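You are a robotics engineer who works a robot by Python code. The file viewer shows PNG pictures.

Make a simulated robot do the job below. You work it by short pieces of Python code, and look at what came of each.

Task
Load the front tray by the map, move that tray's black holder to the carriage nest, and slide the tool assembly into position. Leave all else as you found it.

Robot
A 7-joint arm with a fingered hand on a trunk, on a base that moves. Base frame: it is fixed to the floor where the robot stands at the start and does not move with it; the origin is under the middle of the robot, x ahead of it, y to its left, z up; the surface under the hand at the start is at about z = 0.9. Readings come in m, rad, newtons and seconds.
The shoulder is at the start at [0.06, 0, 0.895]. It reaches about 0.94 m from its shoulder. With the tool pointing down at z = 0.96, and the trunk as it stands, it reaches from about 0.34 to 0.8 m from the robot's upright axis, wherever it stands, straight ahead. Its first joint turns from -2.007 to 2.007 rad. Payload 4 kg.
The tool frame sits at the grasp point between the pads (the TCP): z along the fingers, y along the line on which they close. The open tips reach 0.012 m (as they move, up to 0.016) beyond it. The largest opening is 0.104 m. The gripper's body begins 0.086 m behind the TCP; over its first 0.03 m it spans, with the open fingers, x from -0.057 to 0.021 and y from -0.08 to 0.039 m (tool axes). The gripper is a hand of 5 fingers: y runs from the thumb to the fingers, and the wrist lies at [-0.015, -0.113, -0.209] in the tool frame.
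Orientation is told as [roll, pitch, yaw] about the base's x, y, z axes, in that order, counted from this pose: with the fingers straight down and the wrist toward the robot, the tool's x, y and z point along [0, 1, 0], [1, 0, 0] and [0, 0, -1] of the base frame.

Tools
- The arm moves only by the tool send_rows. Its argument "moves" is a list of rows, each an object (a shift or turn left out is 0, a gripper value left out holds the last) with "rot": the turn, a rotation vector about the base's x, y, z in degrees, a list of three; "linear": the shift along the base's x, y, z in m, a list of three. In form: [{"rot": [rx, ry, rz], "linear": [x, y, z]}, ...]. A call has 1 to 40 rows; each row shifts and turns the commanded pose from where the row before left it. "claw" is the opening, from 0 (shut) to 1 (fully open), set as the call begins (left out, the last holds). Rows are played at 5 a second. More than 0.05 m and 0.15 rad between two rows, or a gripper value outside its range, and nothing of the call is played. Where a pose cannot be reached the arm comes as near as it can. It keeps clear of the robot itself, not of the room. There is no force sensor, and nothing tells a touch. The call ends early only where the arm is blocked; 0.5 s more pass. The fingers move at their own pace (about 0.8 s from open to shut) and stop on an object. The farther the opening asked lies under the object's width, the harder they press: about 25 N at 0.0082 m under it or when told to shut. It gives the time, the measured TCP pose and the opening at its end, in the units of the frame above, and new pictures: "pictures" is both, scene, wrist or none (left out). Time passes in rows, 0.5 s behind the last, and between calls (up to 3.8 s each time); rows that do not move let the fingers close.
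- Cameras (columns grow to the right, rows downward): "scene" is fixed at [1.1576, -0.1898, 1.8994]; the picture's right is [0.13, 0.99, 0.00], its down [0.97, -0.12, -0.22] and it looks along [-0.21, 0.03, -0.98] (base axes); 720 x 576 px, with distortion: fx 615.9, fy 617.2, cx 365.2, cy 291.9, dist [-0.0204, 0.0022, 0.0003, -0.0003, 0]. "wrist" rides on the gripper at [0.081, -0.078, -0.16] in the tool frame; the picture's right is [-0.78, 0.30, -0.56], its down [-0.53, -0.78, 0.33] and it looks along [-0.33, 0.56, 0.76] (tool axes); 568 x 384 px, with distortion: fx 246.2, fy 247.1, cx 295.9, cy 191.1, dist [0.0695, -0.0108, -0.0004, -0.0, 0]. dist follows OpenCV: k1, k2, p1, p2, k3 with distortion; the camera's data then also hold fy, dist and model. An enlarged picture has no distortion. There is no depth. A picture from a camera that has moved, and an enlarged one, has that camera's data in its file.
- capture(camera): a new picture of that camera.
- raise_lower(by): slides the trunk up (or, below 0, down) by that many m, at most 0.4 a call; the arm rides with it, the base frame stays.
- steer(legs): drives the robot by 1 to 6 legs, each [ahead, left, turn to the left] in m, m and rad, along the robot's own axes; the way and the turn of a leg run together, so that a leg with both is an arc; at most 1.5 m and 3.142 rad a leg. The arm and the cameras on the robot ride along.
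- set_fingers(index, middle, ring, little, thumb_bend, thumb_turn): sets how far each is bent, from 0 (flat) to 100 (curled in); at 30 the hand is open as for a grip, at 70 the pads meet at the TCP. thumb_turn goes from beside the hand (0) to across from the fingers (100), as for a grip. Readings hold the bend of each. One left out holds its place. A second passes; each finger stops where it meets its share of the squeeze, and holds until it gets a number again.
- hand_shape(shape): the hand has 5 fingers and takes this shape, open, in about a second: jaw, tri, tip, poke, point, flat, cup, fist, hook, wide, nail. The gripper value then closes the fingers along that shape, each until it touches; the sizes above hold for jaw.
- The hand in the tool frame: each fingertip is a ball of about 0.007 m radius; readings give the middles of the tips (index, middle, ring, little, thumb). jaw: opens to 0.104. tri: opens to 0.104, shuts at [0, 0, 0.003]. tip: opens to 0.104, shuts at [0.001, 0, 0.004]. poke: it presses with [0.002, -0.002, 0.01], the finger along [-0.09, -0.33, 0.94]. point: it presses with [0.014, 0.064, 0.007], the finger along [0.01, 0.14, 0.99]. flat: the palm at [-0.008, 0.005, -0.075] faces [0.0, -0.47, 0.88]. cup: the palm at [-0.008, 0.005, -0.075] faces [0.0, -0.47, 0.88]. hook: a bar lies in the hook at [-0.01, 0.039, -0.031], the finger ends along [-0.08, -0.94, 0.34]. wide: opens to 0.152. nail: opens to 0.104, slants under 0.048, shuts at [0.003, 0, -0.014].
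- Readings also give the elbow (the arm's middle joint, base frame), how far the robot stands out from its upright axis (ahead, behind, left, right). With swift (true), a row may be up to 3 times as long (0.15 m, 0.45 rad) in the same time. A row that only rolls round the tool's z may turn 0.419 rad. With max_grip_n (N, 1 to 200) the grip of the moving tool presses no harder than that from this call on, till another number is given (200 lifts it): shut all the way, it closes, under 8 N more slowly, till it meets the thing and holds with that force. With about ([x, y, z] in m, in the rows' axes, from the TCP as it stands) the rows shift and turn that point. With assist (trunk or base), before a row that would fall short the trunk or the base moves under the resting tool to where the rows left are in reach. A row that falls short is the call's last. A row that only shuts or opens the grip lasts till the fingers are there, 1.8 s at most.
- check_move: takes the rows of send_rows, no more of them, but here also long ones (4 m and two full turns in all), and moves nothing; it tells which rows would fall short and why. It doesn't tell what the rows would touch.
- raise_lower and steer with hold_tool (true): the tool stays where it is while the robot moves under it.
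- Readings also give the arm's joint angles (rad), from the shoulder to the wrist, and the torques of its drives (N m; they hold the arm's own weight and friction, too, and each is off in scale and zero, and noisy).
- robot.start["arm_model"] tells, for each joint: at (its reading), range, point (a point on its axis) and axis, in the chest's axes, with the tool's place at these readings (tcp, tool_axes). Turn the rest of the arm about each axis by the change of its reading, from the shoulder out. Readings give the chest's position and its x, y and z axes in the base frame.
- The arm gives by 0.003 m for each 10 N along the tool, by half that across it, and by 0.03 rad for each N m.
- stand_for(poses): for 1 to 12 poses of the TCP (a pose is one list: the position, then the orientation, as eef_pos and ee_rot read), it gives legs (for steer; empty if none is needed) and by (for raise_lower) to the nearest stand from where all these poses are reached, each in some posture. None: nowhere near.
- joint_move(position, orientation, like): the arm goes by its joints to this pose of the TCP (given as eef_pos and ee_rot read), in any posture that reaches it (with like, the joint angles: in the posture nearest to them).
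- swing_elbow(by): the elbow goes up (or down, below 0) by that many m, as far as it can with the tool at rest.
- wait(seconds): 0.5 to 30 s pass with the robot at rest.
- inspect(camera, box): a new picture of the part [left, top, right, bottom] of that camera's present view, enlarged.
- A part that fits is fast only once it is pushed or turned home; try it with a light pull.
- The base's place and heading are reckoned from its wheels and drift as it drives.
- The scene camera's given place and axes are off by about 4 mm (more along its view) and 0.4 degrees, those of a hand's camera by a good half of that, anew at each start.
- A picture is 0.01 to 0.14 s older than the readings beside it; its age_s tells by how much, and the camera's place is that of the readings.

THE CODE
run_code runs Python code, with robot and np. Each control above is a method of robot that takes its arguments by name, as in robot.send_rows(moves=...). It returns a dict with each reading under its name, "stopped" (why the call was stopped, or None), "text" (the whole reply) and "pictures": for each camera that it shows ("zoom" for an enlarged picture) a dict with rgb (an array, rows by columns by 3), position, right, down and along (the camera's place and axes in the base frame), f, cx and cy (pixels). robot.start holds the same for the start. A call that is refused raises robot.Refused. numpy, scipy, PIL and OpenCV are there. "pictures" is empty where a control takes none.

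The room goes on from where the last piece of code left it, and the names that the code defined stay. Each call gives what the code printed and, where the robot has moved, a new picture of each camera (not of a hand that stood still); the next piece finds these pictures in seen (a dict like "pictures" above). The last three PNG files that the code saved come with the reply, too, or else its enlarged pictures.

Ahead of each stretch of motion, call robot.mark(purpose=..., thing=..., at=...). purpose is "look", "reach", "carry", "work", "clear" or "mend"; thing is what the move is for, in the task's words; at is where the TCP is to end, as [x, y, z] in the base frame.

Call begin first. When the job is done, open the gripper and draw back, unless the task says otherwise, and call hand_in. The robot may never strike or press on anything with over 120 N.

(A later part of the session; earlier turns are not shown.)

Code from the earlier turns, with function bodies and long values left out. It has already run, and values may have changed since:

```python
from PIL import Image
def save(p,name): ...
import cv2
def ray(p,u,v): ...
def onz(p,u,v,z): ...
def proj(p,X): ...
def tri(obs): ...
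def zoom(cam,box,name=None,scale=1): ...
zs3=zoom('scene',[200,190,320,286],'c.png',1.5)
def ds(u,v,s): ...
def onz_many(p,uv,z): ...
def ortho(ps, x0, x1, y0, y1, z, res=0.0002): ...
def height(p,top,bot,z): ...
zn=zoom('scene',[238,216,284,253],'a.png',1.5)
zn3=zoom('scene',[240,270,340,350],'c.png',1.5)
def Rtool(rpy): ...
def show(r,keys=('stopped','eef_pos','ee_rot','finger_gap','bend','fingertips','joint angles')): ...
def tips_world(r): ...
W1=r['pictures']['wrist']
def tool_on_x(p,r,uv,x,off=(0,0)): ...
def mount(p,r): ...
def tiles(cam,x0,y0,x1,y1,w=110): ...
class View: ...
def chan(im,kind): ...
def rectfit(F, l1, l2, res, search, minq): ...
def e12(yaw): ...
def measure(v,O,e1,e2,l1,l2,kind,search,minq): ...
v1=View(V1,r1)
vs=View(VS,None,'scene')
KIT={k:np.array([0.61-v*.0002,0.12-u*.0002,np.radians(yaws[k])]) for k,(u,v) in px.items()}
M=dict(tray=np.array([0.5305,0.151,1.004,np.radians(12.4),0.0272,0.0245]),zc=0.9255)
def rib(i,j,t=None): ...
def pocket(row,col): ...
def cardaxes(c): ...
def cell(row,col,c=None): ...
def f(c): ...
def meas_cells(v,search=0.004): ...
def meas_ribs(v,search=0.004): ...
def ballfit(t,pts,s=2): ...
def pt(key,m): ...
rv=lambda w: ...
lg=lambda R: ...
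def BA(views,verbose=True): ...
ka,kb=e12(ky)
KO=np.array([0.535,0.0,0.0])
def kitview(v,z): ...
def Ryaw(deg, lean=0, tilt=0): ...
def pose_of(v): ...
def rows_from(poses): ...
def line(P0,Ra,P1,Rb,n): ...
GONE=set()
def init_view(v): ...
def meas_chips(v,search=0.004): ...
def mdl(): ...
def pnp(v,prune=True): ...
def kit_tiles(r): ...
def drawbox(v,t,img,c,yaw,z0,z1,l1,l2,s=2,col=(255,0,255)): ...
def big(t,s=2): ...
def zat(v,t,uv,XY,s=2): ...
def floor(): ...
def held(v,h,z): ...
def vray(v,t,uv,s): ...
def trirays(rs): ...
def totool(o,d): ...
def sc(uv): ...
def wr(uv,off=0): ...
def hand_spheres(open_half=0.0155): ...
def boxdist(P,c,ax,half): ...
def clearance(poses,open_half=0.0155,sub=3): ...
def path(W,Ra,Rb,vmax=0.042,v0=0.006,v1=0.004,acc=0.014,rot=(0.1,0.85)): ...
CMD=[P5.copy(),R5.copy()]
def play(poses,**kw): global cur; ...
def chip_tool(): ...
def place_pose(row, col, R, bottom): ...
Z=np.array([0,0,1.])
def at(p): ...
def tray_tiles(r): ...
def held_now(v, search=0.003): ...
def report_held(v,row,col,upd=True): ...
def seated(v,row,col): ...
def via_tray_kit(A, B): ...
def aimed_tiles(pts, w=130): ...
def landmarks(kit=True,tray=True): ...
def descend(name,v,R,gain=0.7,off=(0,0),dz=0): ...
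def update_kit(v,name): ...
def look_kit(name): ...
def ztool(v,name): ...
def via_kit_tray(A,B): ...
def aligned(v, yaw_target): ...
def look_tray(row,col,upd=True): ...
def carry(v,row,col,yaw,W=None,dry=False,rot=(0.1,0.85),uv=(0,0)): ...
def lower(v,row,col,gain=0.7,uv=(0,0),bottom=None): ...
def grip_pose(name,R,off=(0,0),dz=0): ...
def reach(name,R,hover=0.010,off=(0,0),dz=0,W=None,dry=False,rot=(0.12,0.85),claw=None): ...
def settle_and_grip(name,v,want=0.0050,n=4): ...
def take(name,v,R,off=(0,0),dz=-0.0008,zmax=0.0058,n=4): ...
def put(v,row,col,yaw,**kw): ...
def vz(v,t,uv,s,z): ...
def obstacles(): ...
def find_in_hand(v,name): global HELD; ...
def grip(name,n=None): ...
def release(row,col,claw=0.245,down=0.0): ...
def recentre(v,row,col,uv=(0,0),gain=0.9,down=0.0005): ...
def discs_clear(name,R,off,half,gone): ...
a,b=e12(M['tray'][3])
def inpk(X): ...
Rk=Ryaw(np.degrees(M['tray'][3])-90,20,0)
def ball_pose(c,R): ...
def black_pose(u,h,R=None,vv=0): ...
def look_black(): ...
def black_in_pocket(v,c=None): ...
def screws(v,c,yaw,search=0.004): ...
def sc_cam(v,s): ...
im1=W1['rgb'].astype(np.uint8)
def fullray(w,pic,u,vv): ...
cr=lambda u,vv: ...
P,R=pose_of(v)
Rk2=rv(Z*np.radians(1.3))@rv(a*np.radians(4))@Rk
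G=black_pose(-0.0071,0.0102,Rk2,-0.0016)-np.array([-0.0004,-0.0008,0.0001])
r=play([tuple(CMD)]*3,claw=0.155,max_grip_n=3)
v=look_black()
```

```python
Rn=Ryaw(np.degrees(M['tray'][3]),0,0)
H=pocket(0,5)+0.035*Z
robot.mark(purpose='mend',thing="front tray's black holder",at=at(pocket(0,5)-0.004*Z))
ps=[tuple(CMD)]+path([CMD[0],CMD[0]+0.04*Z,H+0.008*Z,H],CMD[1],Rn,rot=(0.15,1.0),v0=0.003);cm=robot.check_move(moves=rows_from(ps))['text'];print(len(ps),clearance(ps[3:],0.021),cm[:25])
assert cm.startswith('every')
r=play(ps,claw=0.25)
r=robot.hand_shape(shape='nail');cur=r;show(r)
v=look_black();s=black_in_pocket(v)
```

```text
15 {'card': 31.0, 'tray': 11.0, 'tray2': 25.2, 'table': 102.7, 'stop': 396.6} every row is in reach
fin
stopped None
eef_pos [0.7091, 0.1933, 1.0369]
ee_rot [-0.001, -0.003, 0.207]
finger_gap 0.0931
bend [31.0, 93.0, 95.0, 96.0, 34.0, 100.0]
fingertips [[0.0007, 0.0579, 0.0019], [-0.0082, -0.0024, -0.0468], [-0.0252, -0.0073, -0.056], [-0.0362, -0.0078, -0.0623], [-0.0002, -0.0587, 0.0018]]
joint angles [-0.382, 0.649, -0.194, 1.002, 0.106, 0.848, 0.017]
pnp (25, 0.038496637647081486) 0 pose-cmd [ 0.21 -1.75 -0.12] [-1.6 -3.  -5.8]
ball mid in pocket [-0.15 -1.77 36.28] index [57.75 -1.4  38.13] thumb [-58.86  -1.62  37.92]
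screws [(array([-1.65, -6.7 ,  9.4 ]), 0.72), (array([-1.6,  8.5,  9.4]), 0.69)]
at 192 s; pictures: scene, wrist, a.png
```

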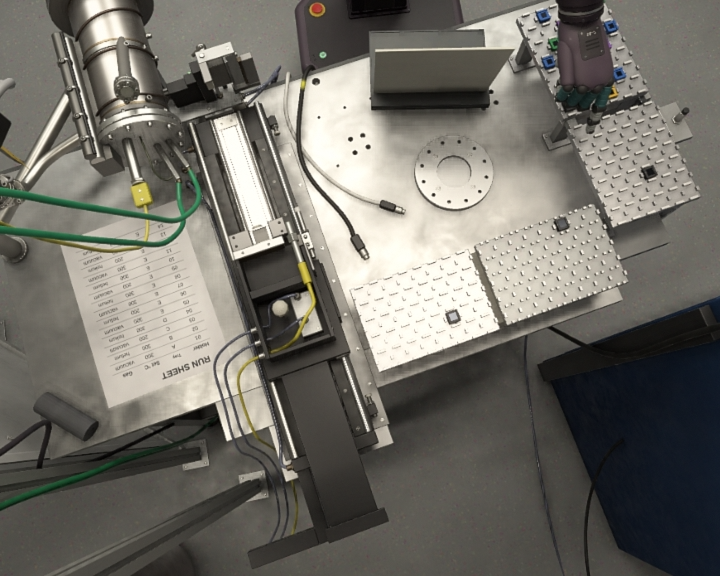

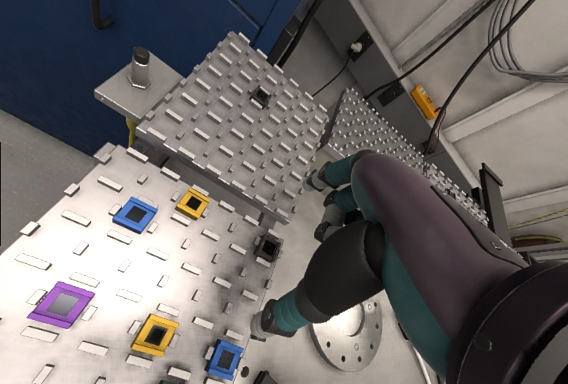

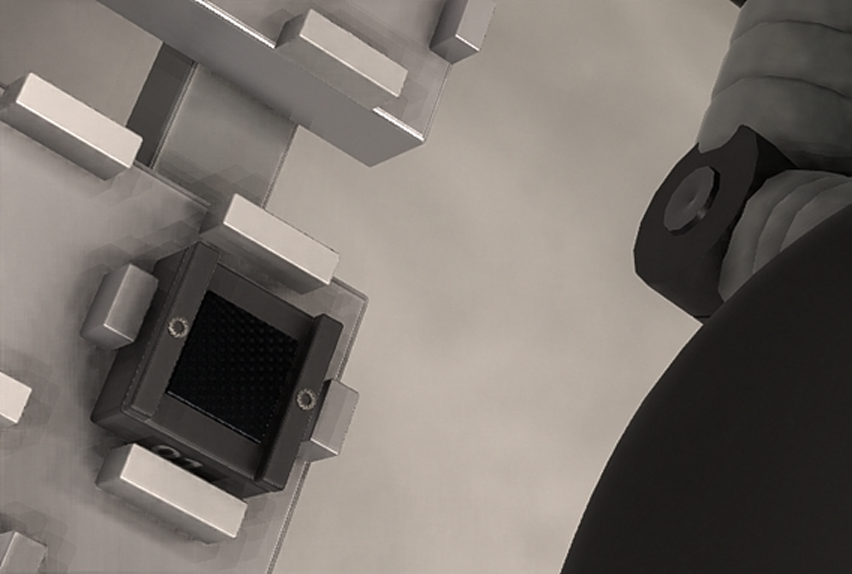

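```python
vN=v
ns=zoom('scene',[578,105,614,134],'a.png',1.5)
nw=zoom('wrist',[295,160,345,200],'b.png',1.5)
nt=zoom('wrist',[238,300,298,345],'c.png',1.5)
P,R=pose_of(v);T=np.array(cur['fingertips'])@R.T+P
print(vs.px(ns,T[0])*1.5,v.px(nw,T[0])*1.5,v.px(nt,T[4])*1.5)
```

```text
[[393.9607 636.2327]] [[280.9124 351.2679]] [[360.1197 308.2273]]
at 196 s; pictures: a.png, b.png, c.png
```

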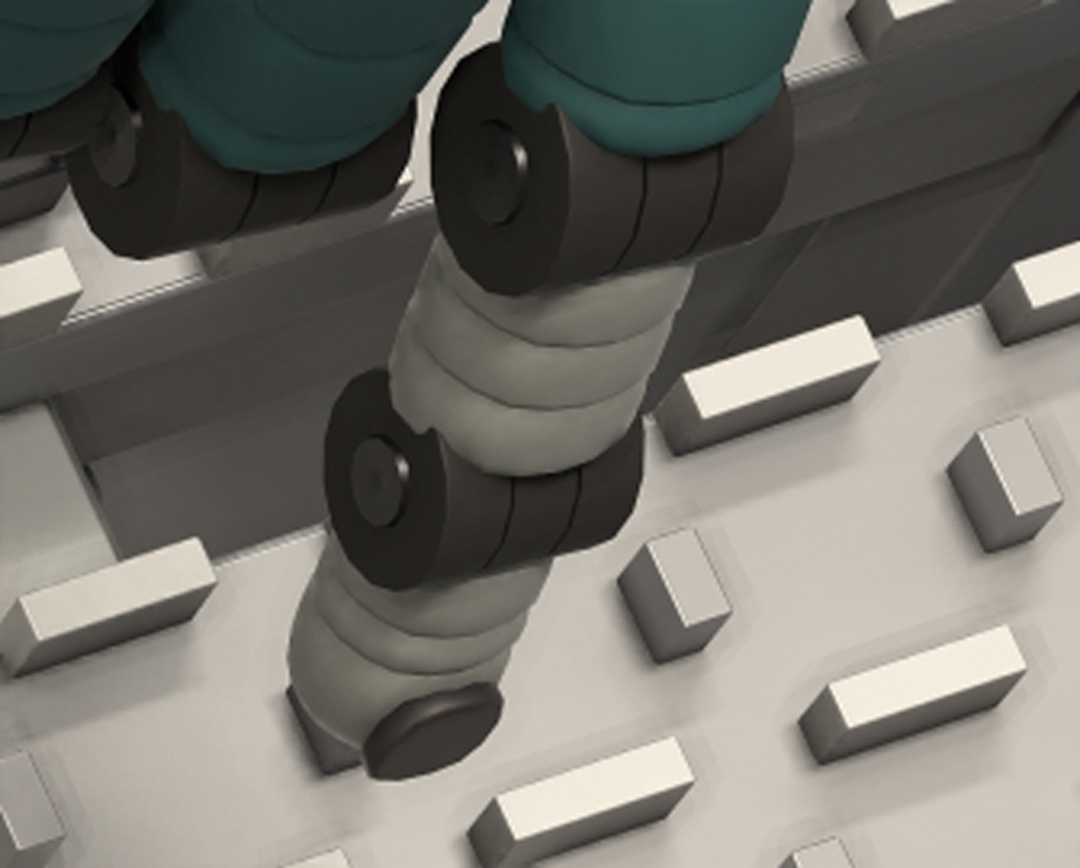

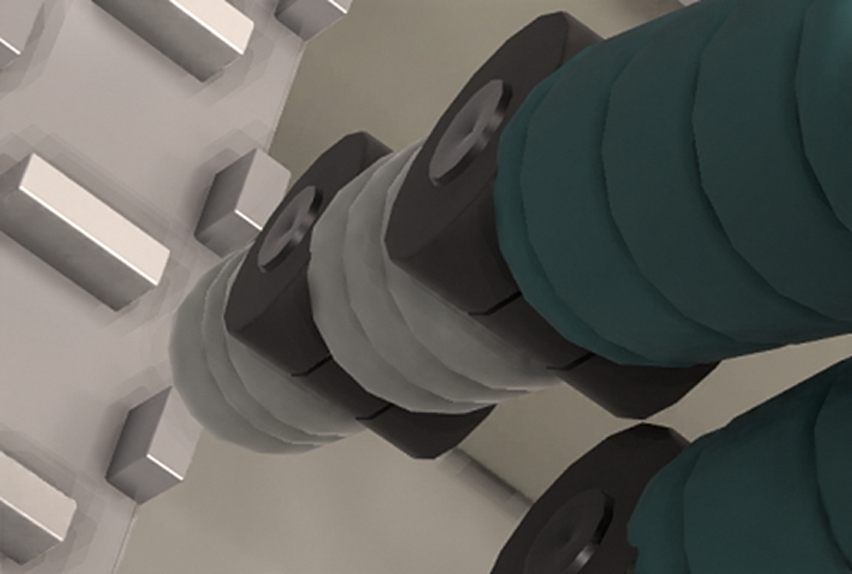

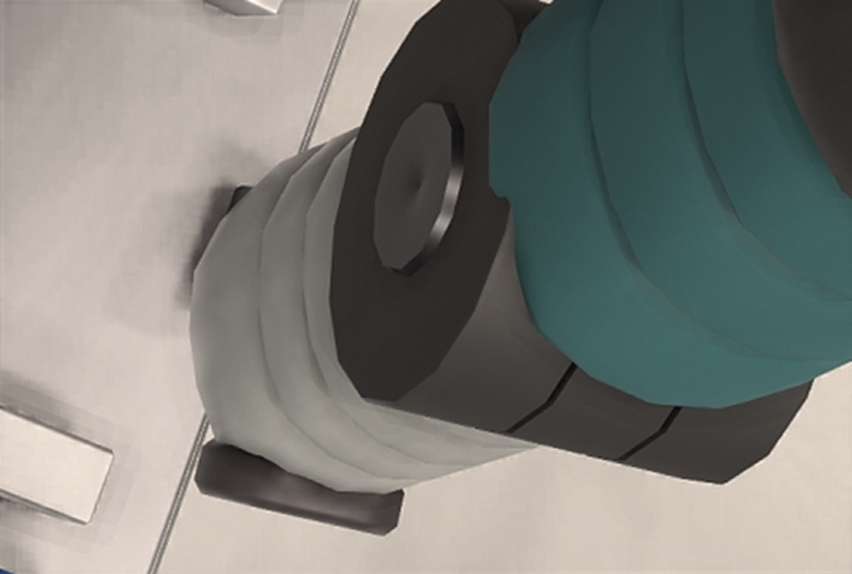

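```python
import inspect as _insp
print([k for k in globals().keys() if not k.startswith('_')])
r=robot.capture(camera='wrist'); 
from PIL import Image
Image.fromarray(r['pictures']['wrist']['rgb']).resize((1136,768)).save('/tmp/w.png')
r2=robot.capture(camera='scene')
Image.fromarray(r2['pictures']['scene']['rgb']).save('/tmp/s.png')
print(r['text'])
print(CMD)
```

```text
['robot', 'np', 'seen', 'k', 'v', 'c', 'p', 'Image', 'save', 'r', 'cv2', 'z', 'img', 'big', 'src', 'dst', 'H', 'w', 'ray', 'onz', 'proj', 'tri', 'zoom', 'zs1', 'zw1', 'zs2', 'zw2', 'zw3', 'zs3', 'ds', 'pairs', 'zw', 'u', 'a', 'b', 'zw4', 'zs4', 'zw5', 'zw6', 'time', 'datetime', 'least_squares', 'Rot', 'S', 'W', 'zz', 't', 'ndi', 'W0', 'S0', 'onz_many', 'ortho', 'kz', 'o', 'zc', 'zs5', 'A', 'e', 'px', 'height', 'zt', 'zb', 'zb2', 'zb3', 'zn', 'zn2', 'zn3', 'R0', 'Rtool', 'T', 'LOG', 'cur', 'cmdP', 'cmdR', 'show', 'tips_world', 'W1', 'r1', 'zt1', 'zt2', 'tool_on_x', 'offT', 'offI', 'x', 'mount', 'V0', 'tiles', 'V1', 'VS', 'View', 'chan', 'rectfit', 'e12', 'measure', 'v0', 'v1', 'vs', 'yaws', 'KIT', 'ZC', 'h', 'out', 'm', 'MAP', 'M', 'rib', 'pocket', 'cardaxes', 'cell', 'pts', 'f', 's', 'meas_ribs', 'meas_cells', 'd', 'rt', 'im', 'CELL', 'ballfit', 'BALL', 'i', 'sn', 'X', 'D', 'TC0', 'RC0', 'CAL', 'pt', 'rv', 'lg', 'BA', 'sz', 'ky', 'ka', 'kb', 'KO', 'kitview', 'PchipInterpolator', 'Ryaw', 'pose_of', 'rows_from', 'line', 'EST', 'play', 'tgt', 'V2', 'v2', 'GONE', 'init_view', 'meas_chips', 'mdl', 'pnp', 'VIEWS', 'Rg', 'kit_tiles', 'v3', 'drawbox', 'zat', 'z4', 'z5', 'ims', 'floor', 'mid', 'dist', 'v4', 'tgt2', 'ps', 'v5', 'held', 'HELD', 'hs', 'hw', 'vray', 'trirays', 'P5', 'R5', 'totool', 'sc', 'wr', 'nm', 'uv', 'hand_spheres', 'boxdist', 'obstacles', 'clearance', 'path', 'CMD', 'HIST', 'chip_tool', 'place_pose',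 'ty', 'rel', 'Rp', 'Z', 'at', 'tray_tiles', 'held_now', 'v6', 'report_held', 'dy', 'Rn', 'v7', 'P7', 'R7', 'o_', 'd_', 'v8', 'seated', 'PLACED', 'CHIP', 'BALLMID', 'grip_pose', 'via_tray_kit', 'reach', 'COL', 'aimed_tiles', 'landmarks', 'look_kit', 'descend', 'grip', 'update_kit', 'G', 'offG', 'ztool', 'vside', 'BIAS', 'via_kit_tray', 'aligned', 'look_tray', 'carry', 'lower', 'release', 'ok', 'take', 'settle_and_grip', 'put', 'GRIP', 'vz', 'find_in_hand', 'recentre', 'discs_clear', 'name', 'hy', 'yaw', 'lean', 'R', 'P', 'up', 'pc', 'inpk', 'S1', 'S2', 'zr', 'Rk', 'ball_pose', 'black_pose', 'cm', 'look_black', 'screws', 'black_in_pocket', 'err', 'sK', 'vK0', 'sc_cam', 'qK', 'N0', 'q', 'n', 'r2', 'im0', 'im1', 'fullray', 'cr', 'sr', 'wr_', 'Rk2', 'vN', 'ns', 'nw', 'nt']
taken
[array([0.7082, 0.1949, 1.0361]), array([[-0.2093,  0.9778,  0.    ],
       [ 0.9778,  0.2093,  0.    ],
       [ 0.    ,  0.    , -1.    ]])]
at 198 s; pictures: w.png, s.png
```

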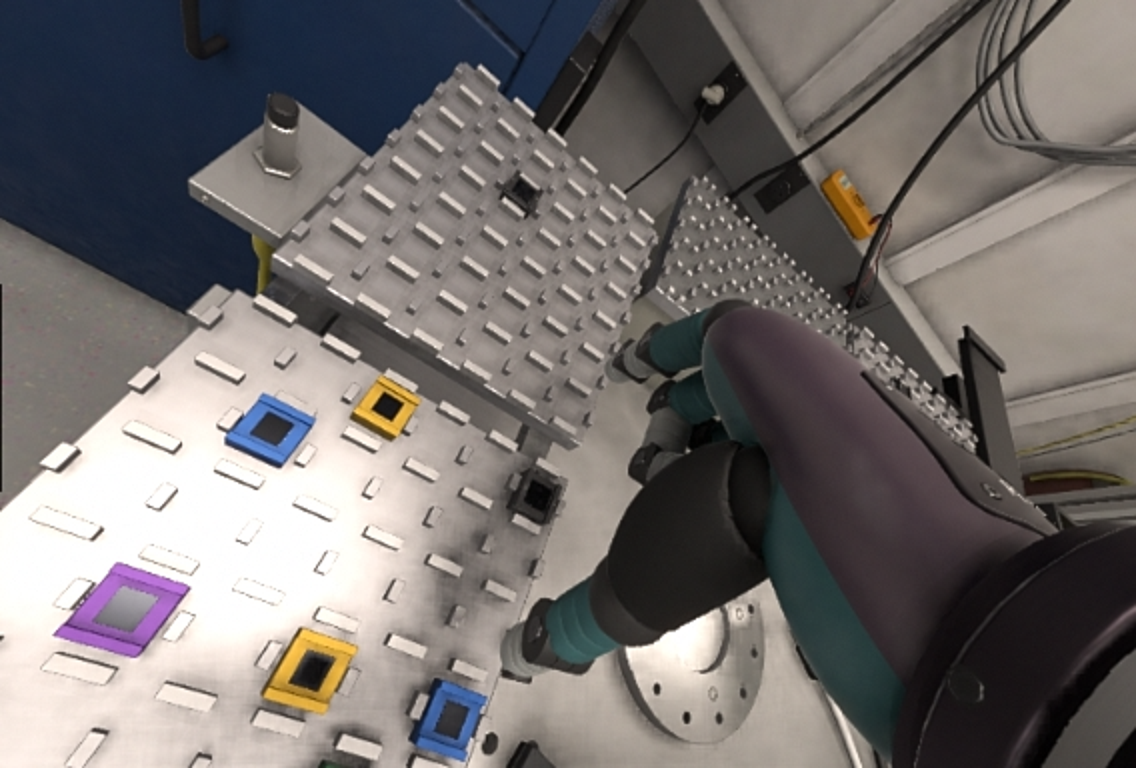

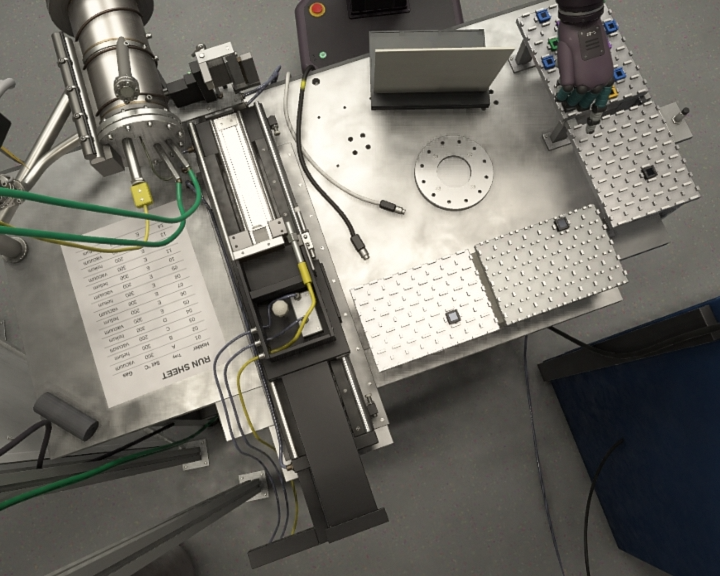

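```python
z1=zoom('wrist',[235,222,305,270],'z1.png',1.5)
z2=zoom('wrist',[225,280,325,348],'z2.png',1.5)
z3=zoom('wrist',[285,150,385,218],'z3.png',1.5)
print(z1['rgb'].shape)
```

```text
(383, 568, 3)
at 201 s; pictures: z1.png, z2.png, z3.png
```

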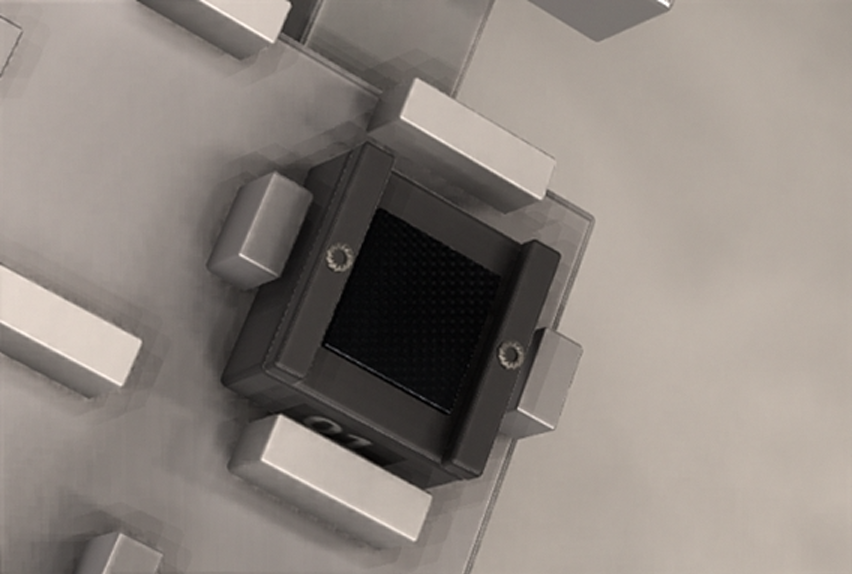

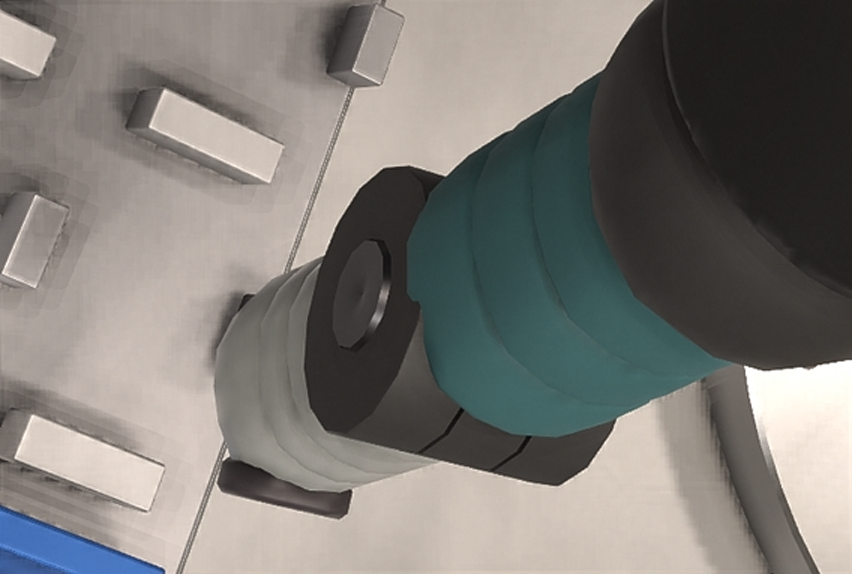

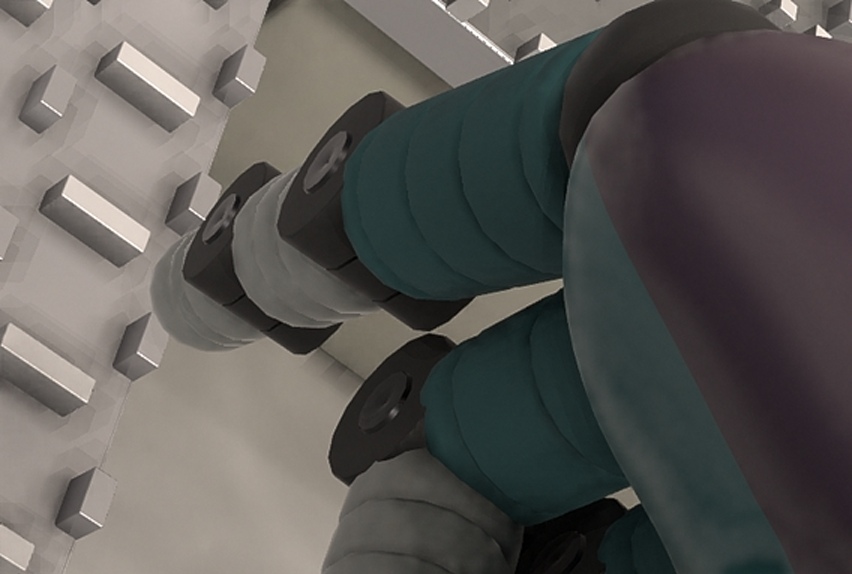

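```python
a,b=e12(M['tray'][3]);pc=pocket(0,5)
NB=np.array([0.0023,0,-0.014])
Rn_=CMD[1].copy()
def nail_pose(u,vv,h,R=None):
    R=Rn_ if R is None else R
    return pc+u*a+vv*b+(h-0.005)*Z-R@NB      # h: ball centre over the pocket floor
e0=np.array([0.0002,-0.0012,0])
Tn=nail_pose(-0.0005,0.0009,0.014+0.006)-e0
print(Tn,CMD[0])
robot.mark(purpose='reach',thing="the front tray's black holder",at=at(Tn-0.006*Z))
A=CMD[0].copy()
ps=[tuple(CMD)]+[(A+(Tn-A)*k,Rn_) for k in (0.05,0.15,0.35,0.6,0.8,0.93,1.0)]
r=play(ps,claw=0.19,max_grip_n=5)
print(r['fingertips'],r['finger_gap'],r['bend'])
vN1=look_black()
s=black_in_pocket(vN1)
z1=zoom('wrist',[255,195,355,263],'z1.png',2)
```

```text
[0.7078 0.1946 1.0021] [0.7082 0.1949 1.0361]
[[0.003, 0.0142, -0.0146], [-0.0087, -0.0042, -0.049], [-0.0244, -0.0064, -0.0561], [-0.0357, -0.0078, -0.0633], [0.0015, -0.0179, -0.0162]] 0.0208 [73.0, 94.0, 96.0, 97.0, 50.0, 100.0]
pnp (17, 0.06752350840285593) 0 pose-cmd [-0.7  -1.27  0.98] [-1.3 -3.4 -5.9]
ball mid in pocket [-1.39 -1.28  3.38] index [12.78  1.67 21.61] thumb [-19.34   0.36  23.12]
screws [(array([-1.65, -6.8 ,  9.4 ]), 0.66), (array([-1.6 ,  8.45,  9.4 ]), 0.68)]
at 204 s; pictures: scene, wrist, a.png, z1.png
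```

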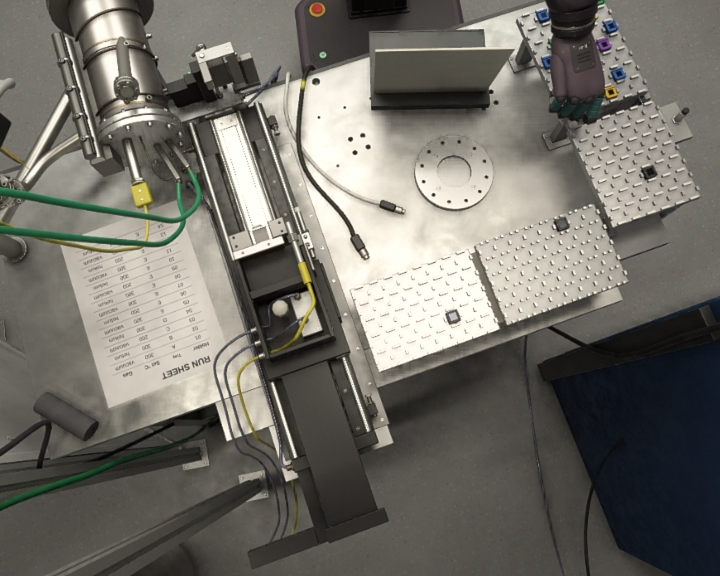

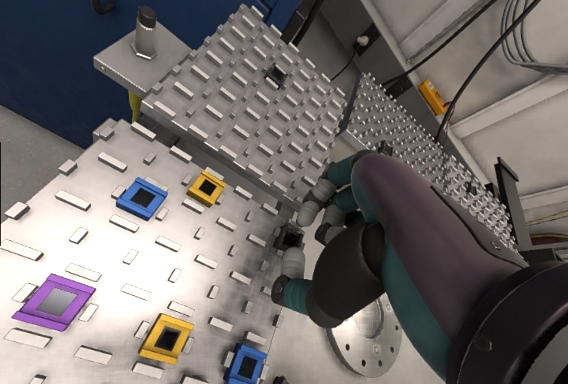

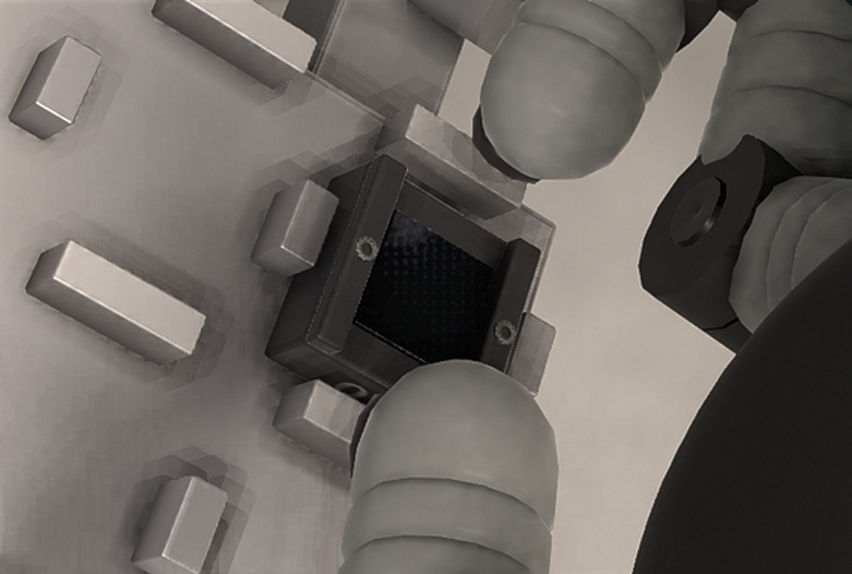

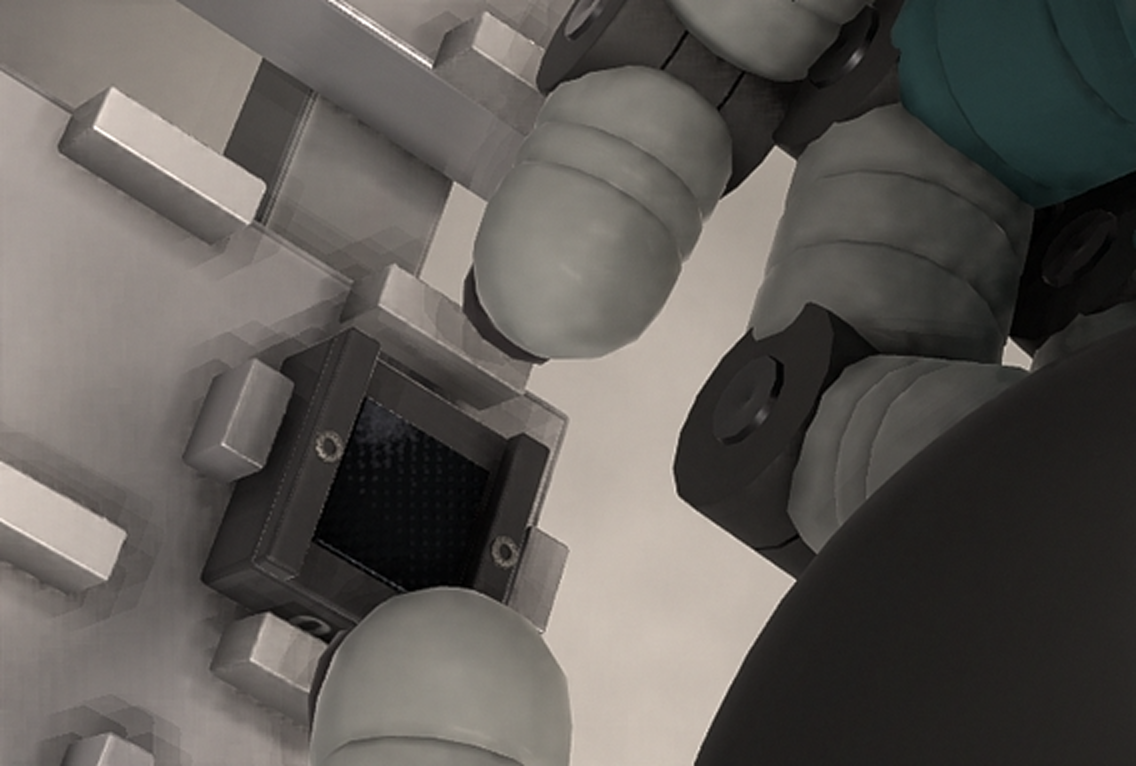

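```python
A=CMD[0].copy();T=A+0.0019*a-0.0001*b-0.0094*Z
ps=[tuple(CMD),(np.r_[T[:2],A[2]*0.7+T[2]*0.3],Rn_),(np.r_[T[:2],A[2]*0.35+T[2]*0.65],Rn_),(np.r_[T[:2],A[2]*0.12+T[2]*0.88],Rn_),(T,Rn_)]
r=play(ps)
print(r['fingertips'],r['finger_gap'],r['bend'])
vN2=look_black()
s=black_in_pocket(vN2)
z1=zoom('wrist',[262,205,332,253],'z1.png',2)
```

```text
[[0.0024, 0.0172, -0.0144], [-0.0088, -0.0031, -0.0473], [-0.0248, -0.0068, -0.0554], [-0.0373, -0.0081, -0.0623], [0.002, -0.0185, -0.0144]] 0.0206 [72.0, 93.0, 95.0, 96.0, 50.0, 100.0]
pnp (16, 0.07375231450186068) 0 pose-cmd [-0.32 -0.7   1.29] [-1.1 -4.9 -6.3]
ball mid in pocket [ 1.02 -0.91 -5.71] index [18.15  1.42 12.37] thumb [-17.55   1.24  12.2 ]
screws [(array([-1.65, -6.7 ,  9.4 ]), 0.71), (array([-1.6,  8.5,  9.4]), 0.66)]
at 205 s; pictures: scene, wrist, a.png, z1.png
```

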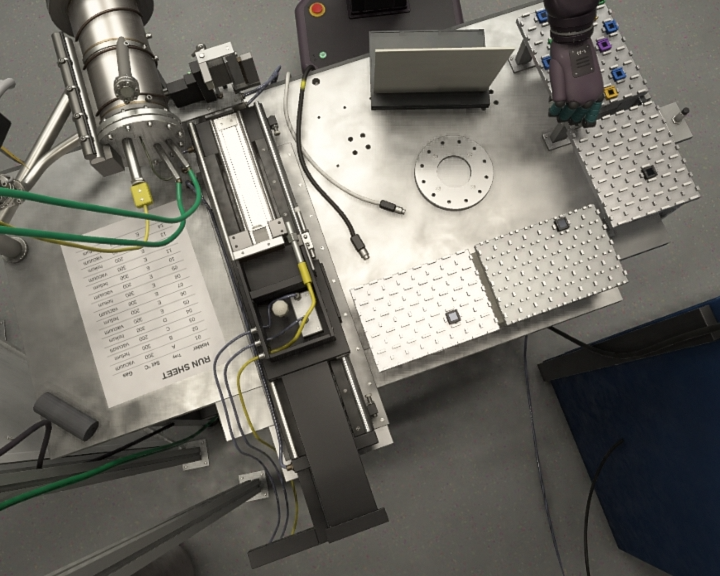

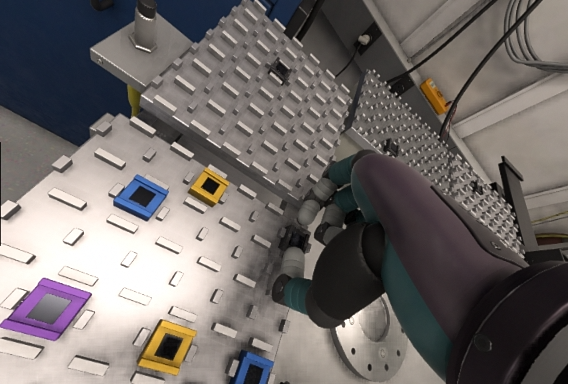

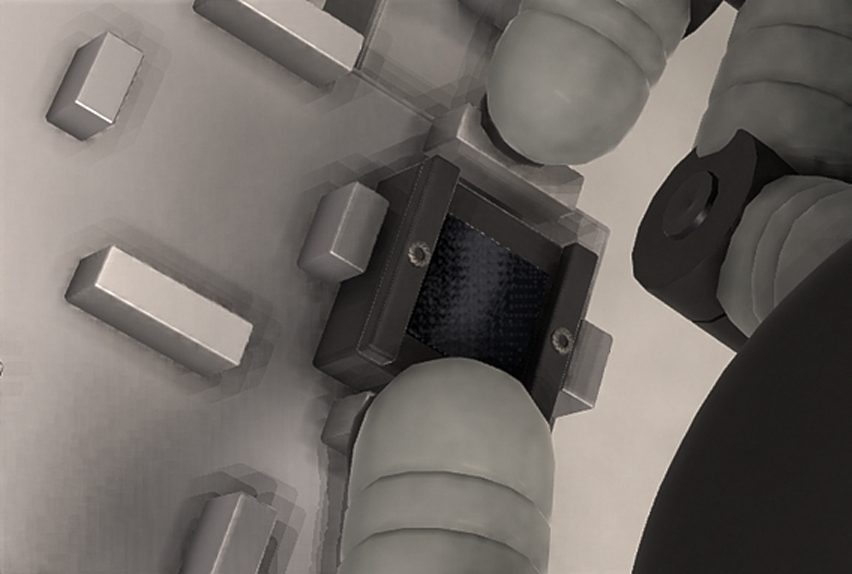

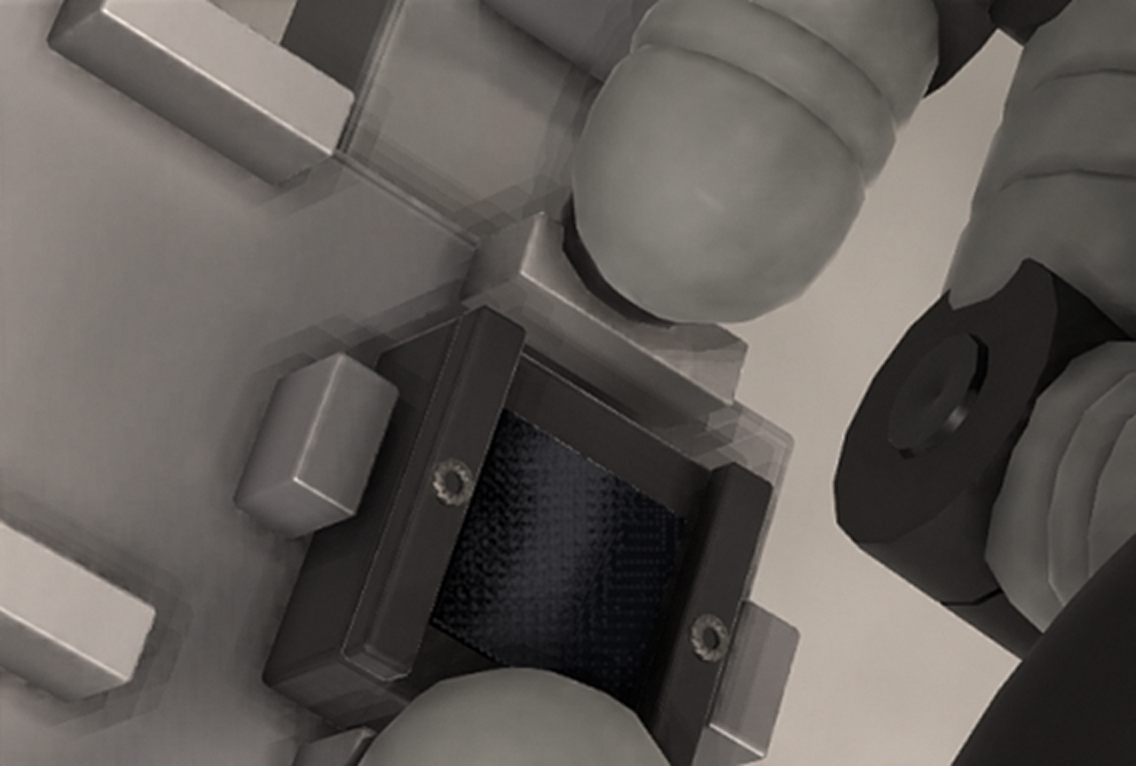

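```python
def zray(v,t,uv,s):
    # ray through a pixel of an enlarged picture t (scaled by s), using the View's solved camera pose
    u,w=ds(*uv,s);d0=np.array(t['right'])*(u-t['cx'])/t['f']+np.array(t['down'])*(w-t['cy'])/t['f']+np.array(t['along'])
    return vray(v,t,uv,s)
def on_v(o,d,vv): return o+d*((pc+vv*b-o)@b)/(d@b)
o,d=vray(vN2,z1,(718,180),2)
for vv in (0.0005,0.001,0.0015): print(inpk(on_v(o,d,vv)))
for uv in [(563,250),(590,292),(640,318),(675,325)]:
    print(uv,inpk(vz(vN2,z1,uv,2,pc[2])))
print('base corner',[inpk(vz(vN2,z1,(378,358),2,pc[2]+h)) for h in (-0.005,0,0.002)])
```

```text
[19.38  0.5   9.96]
[18.8   1.   10.87]
[18.22  1.5  11.78]
(563, 250) [14.31  4.75  5.  ]
(590, 292) [13.14  2.62  5.  ]
(640, 318) [13.4  -0.43  5.  ]
(675, 325) [14.11 -2.41  5.  ]
base corner [array([ 6.71,  9.76, -0.  ]), array([ 4.13, 12.04,  5.  ]), array([ 3.09, 12.96,  7.  ])]
at 205 s; pictures: none, as the robot has not moved
```

```python
A=CMD[0].copy();T=A-0.0012*a
r=play([tuple(CMD),((A+T)/2,Rn_),(T,Rn_),(T,Rn_)],claw=0.09,max_grip_n=4)
print(r['fingertips'],r['finger_gap'],r['bend'])
vN3=look_black()
s=black_in_pocket(vN3)
z1=zoom('wrist',[262,205,332,253],'z1.png',2)
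```

```text
[[0.0032, 0.014, -0.0132], [-0.0088, -0.0048, -0.0528], [-0.0241, -0.0073, -0.0617], [-0.0362, -0.0074, -0.0657], [0.0021, -0.0151, -0.0144]] 0.0146 [73.0, 97.0, 99.0, 100.0, 50.0, 100.0]
pnp (16, 0.07848761219443558) 0 pose-cmd [-0.21 -0.64  1.44] [-0.4 -6.1 -5.7]
ball mid in pocket [-0.06 -0.87 -5.56] index [13.86  2.28 11.32] thumb [-15.25   1.35  12.35]
screws [(array([-0.5 , -6.35,  9.4 ]), 0.63), (array([-0.65,  8.9 ,  9.4 ]), 0.67)]
at 206 s; pictures: scene, wrist, a.png, z1.png
```

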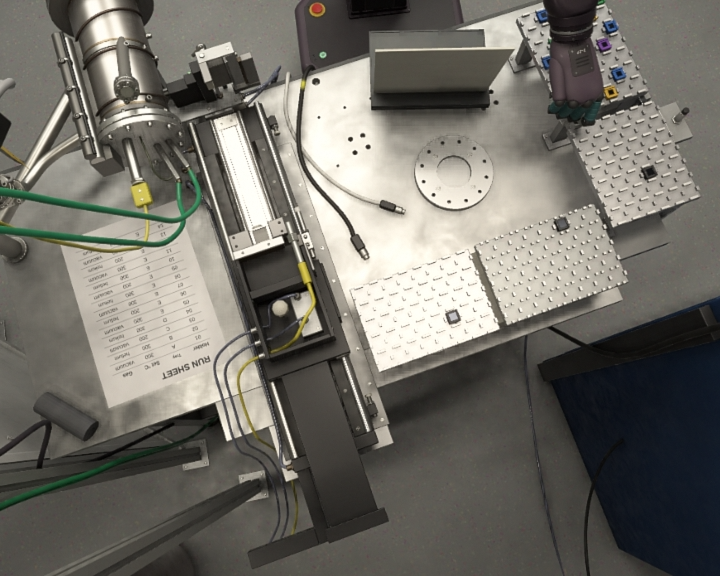

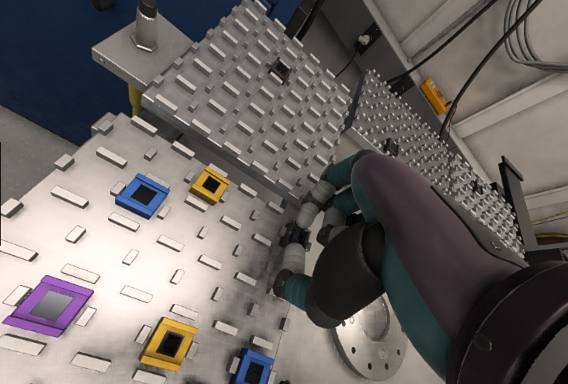

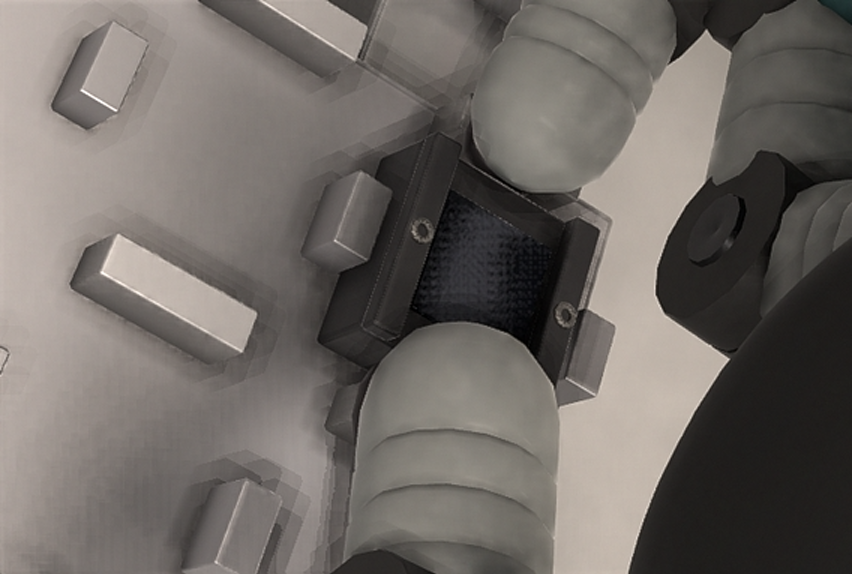

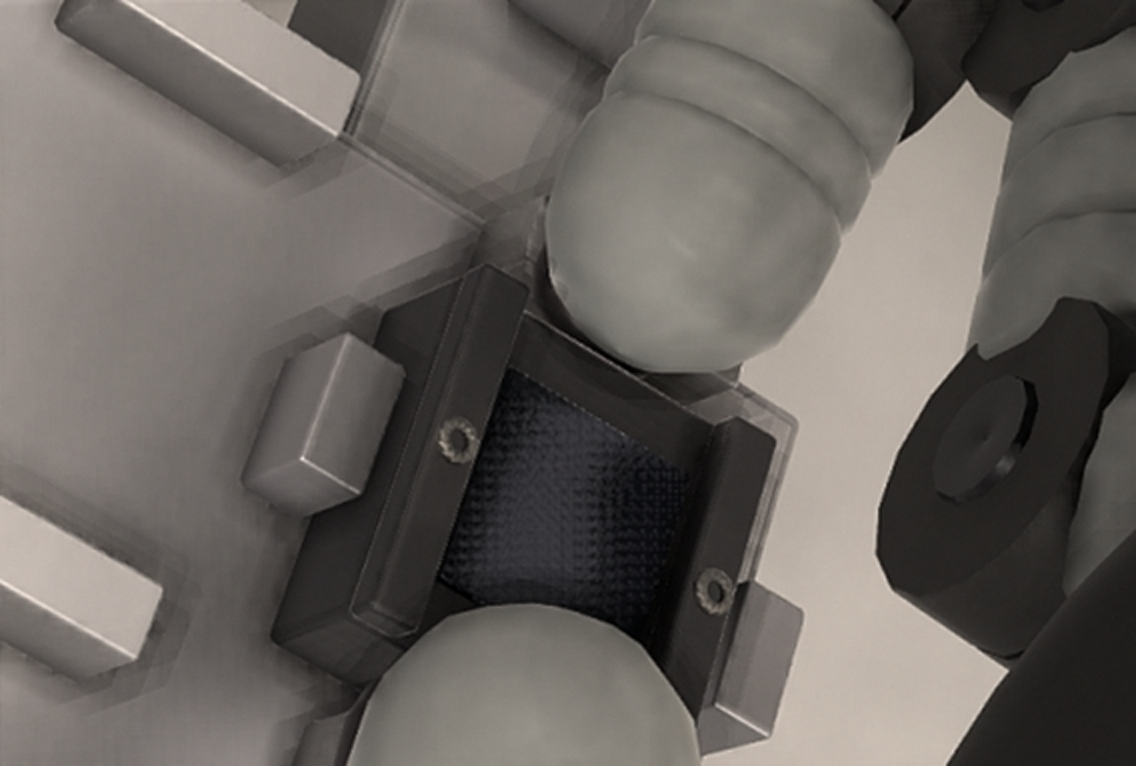

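```python
A=CMD[0].copy()
robot.mark(purpose='carry',thing="the front tray's black holder",at=at(A+0.012*Z))
r=play([tuple(CMD)]+[(A+h*Z,Rn_) for h in (0.0015,0.004,0.008,0.012)])
print(r['fingertips'],r['finger_gap'],r['bend'])
vN4=look_black()
s=screws(vN4,pocket(0,5)+(0.0044+0.011)*Z,M['tray'][3]);print([None if x is None else (inpk(x[0]),round(x[1],2)) for x in s])
z1=zoom('wrist',[262,205,332,253],'z1.png',2)
```

```text
[[0.0032, 0.014, -0.0132], [-0.0087, -0.0027, -0.0545], [-0.0252, -0.0059, -0.0613], [-0.0357, -0.0066, -0.0679], [0.0021, -0.0151, -0.0144]] 0.0138 [73.0, 98.0, 100.0, 100.0, 50.0, 100.0]
pnp (16, 0.031665511084243946) 0 pose-cmd [-0.26 -1.53 -0.69] [-1.5 -3.3 -6.1]
ball mid in pocket [-0.31 -1.73  4.31] index [13.66  1.42 21.14] thumb [-15.45   0.5   22.26]
[(array([-1.4 , -6.25, 20.4 ]), 0.65), (array([-1.8,  9.1, 20.4]), 0.67)]
at 208 s; pictures: scene, wrist, a.png, z1.png
```

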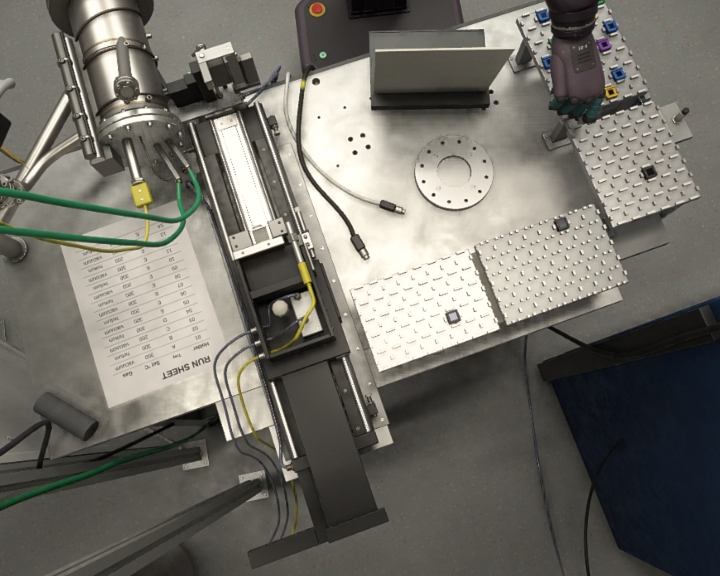

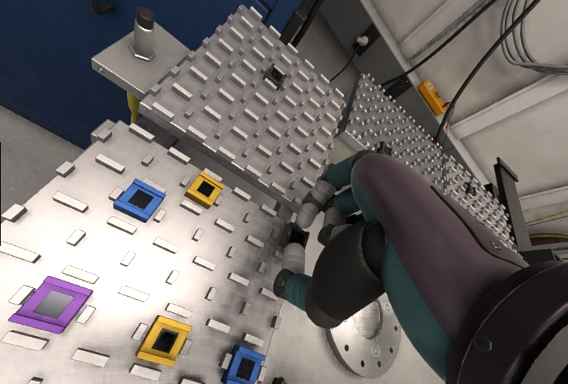

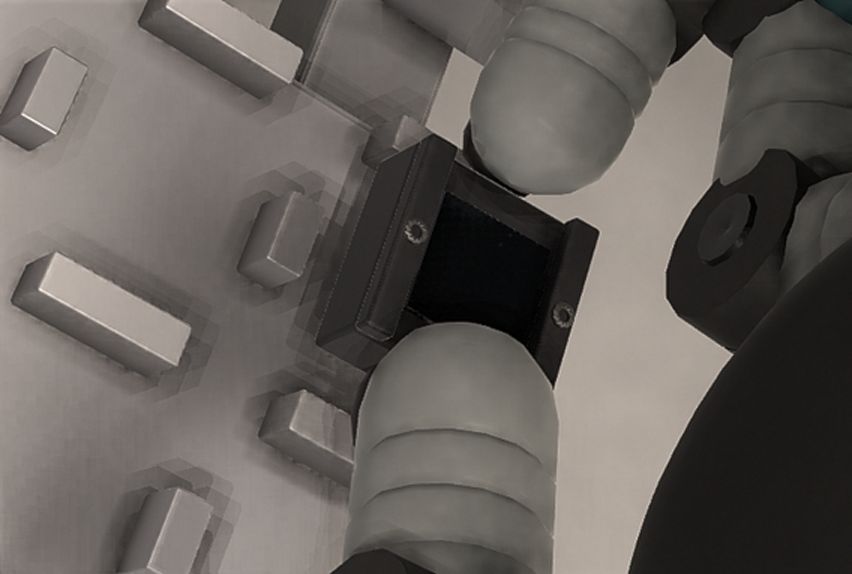

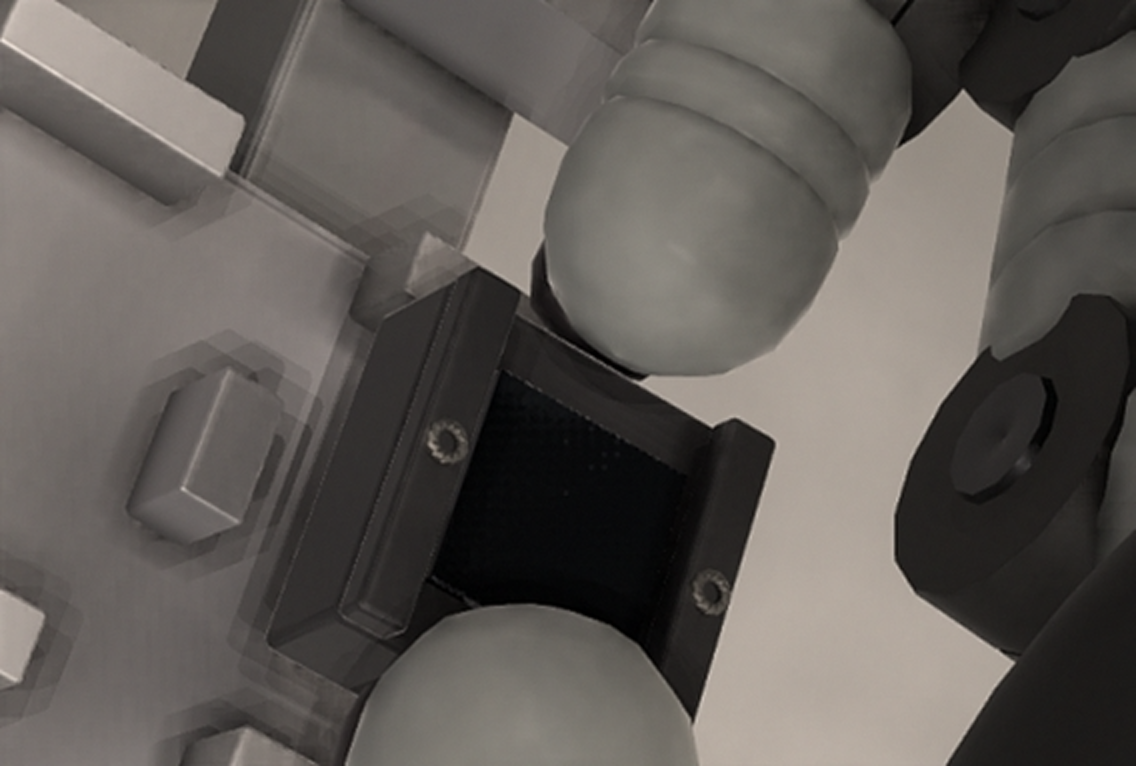

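```python
print(KO,ka,kb,{k:v for k,v in KIT.items() if k not in GONE})
_hs_tip=hand_spheres
SHAPE=['nail']
def hand_spheres(open_half=0.0155):
    if SHAPE[0]=='tip': return _hs_tip(open_half)
    d=open_half-0.0155;S=[]
    def cap(a,b,ra,rb,n=4):
        for k in np.linspace(0,1,n): S.append(np.r_[np.array(a)*(1-k)+np.array(b)*k,ra*(1-k)+rb*k])
    ch=[[(0.010,0.029,-0.076,.011),(0.005,0.048+.5*d,-0.038,.0098),(0.003,0.029+.8*d,-0.0254,.0085),(0.003,0.0145+d,-0.014,.0075)],
        [(-0.010,0.029,-0.071,.011),(-0.012,0.031,-0.026,.0098),(-0.010,0.004,-0.031,.009),(-0.008,-0.004,-0.048,.007)],
        [(-0.031,0.027,-0.075,.011),(-0.030,0.028,-0.034,.0095),(-0.027,0.002,-0.037,.009),(-0.025,-0.007,-0.056,.007)],
        [(-0.048,0.022,-0.082,.010),(-0.046,0.021,-0.045,.009),(-0.04,0,-0.045,.009),(-0.036,-0.008,-0.062,.007)],
        [(0,-0.03,-0.08,.022),(0.001,-0.042-.5*d,-0.058,.014),(0.002,-0.036-.8*d,-0.028,.0105),(0.002,-0.015-d,-0.014,.008)]]
    for c in ch:
        for a,b in zip(c[:-1],c[1:]): cap(a[:3],b[:3],a[3],b[3])
    for x in (0.008,-0.017,-0.043): cap((x,0.02,-0.082),(x*0.8-0.003,-0.045,-0.125),.016,.02,5)
    cap((-0.015,-0.06,-0.14),(-0.015,-0.113,-0.209),.045,.055,4)
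    cap((0.081,-0.078,-0.16),(0.03,-0.09,-0.18),.028,.025,3)
    return np.array(S)
Xk=pc+(-0.0006)*a+0.0013*b+0.0025*Z
HELD=dict(q=vN3.C.T@(Xk-vN3.p),e=vN3.C.T@a,up=vN3.C.T@Z,name='K')
print('chip in tool',chip_tool()*1e3)
# overlay of the nail-shape model on the wrist picture
pic=robot.capture(camera='wrist')['pictures']['wrist'];im=cv2.resize(pic['rgb'].astype(np.uint8),None,fx=3,fy=3,interpolation=cv2.INTER_CUBIC)
P,R=pose_of(vN4)
for s_ in hand_spheres()[:60]:
    q=(P+R@s_[:3]-vN4.p)@vN4.C;n=q[:2]/q[2];r2=n@n;uv=n*(1+0.0695*r2-0.0108*r2**2)*246.5+[295.9,191.1]
    cv2.circle(im,(int(uv[0]*3+1),int(uv[1]*3+1)),int(s_[3]/np.linalg.norm(q)*246.5*3*(1+r2*0.7)),(255,255,0),1)
Image.fromarray(im[380:1100,700:1500]).save('a.png')
```

```text
[0.535 0.    0.   ] [ 0.9943 -0.1063  0.    ] [0.1063 0.9943 0.    ] {'R1': array([ 0.5847,  0.0785, -0.106 ]), 'Y1': array([0.5803, 0.043 , 0.4805]), 'R2': array([ 0.5777,  0.013 , -0.1072]), 'G1': array([ 0.5845, -0.0276,  1.6889]), 'P1': array([ 0.5624, -0.0532,  1.6655]), 'R3': array([ 0.5672, -0.0854, -0.1073])}
chip in tool [ 2.1451 -0.4778 -9.4643]
at 208 s; pictures: a.png
```

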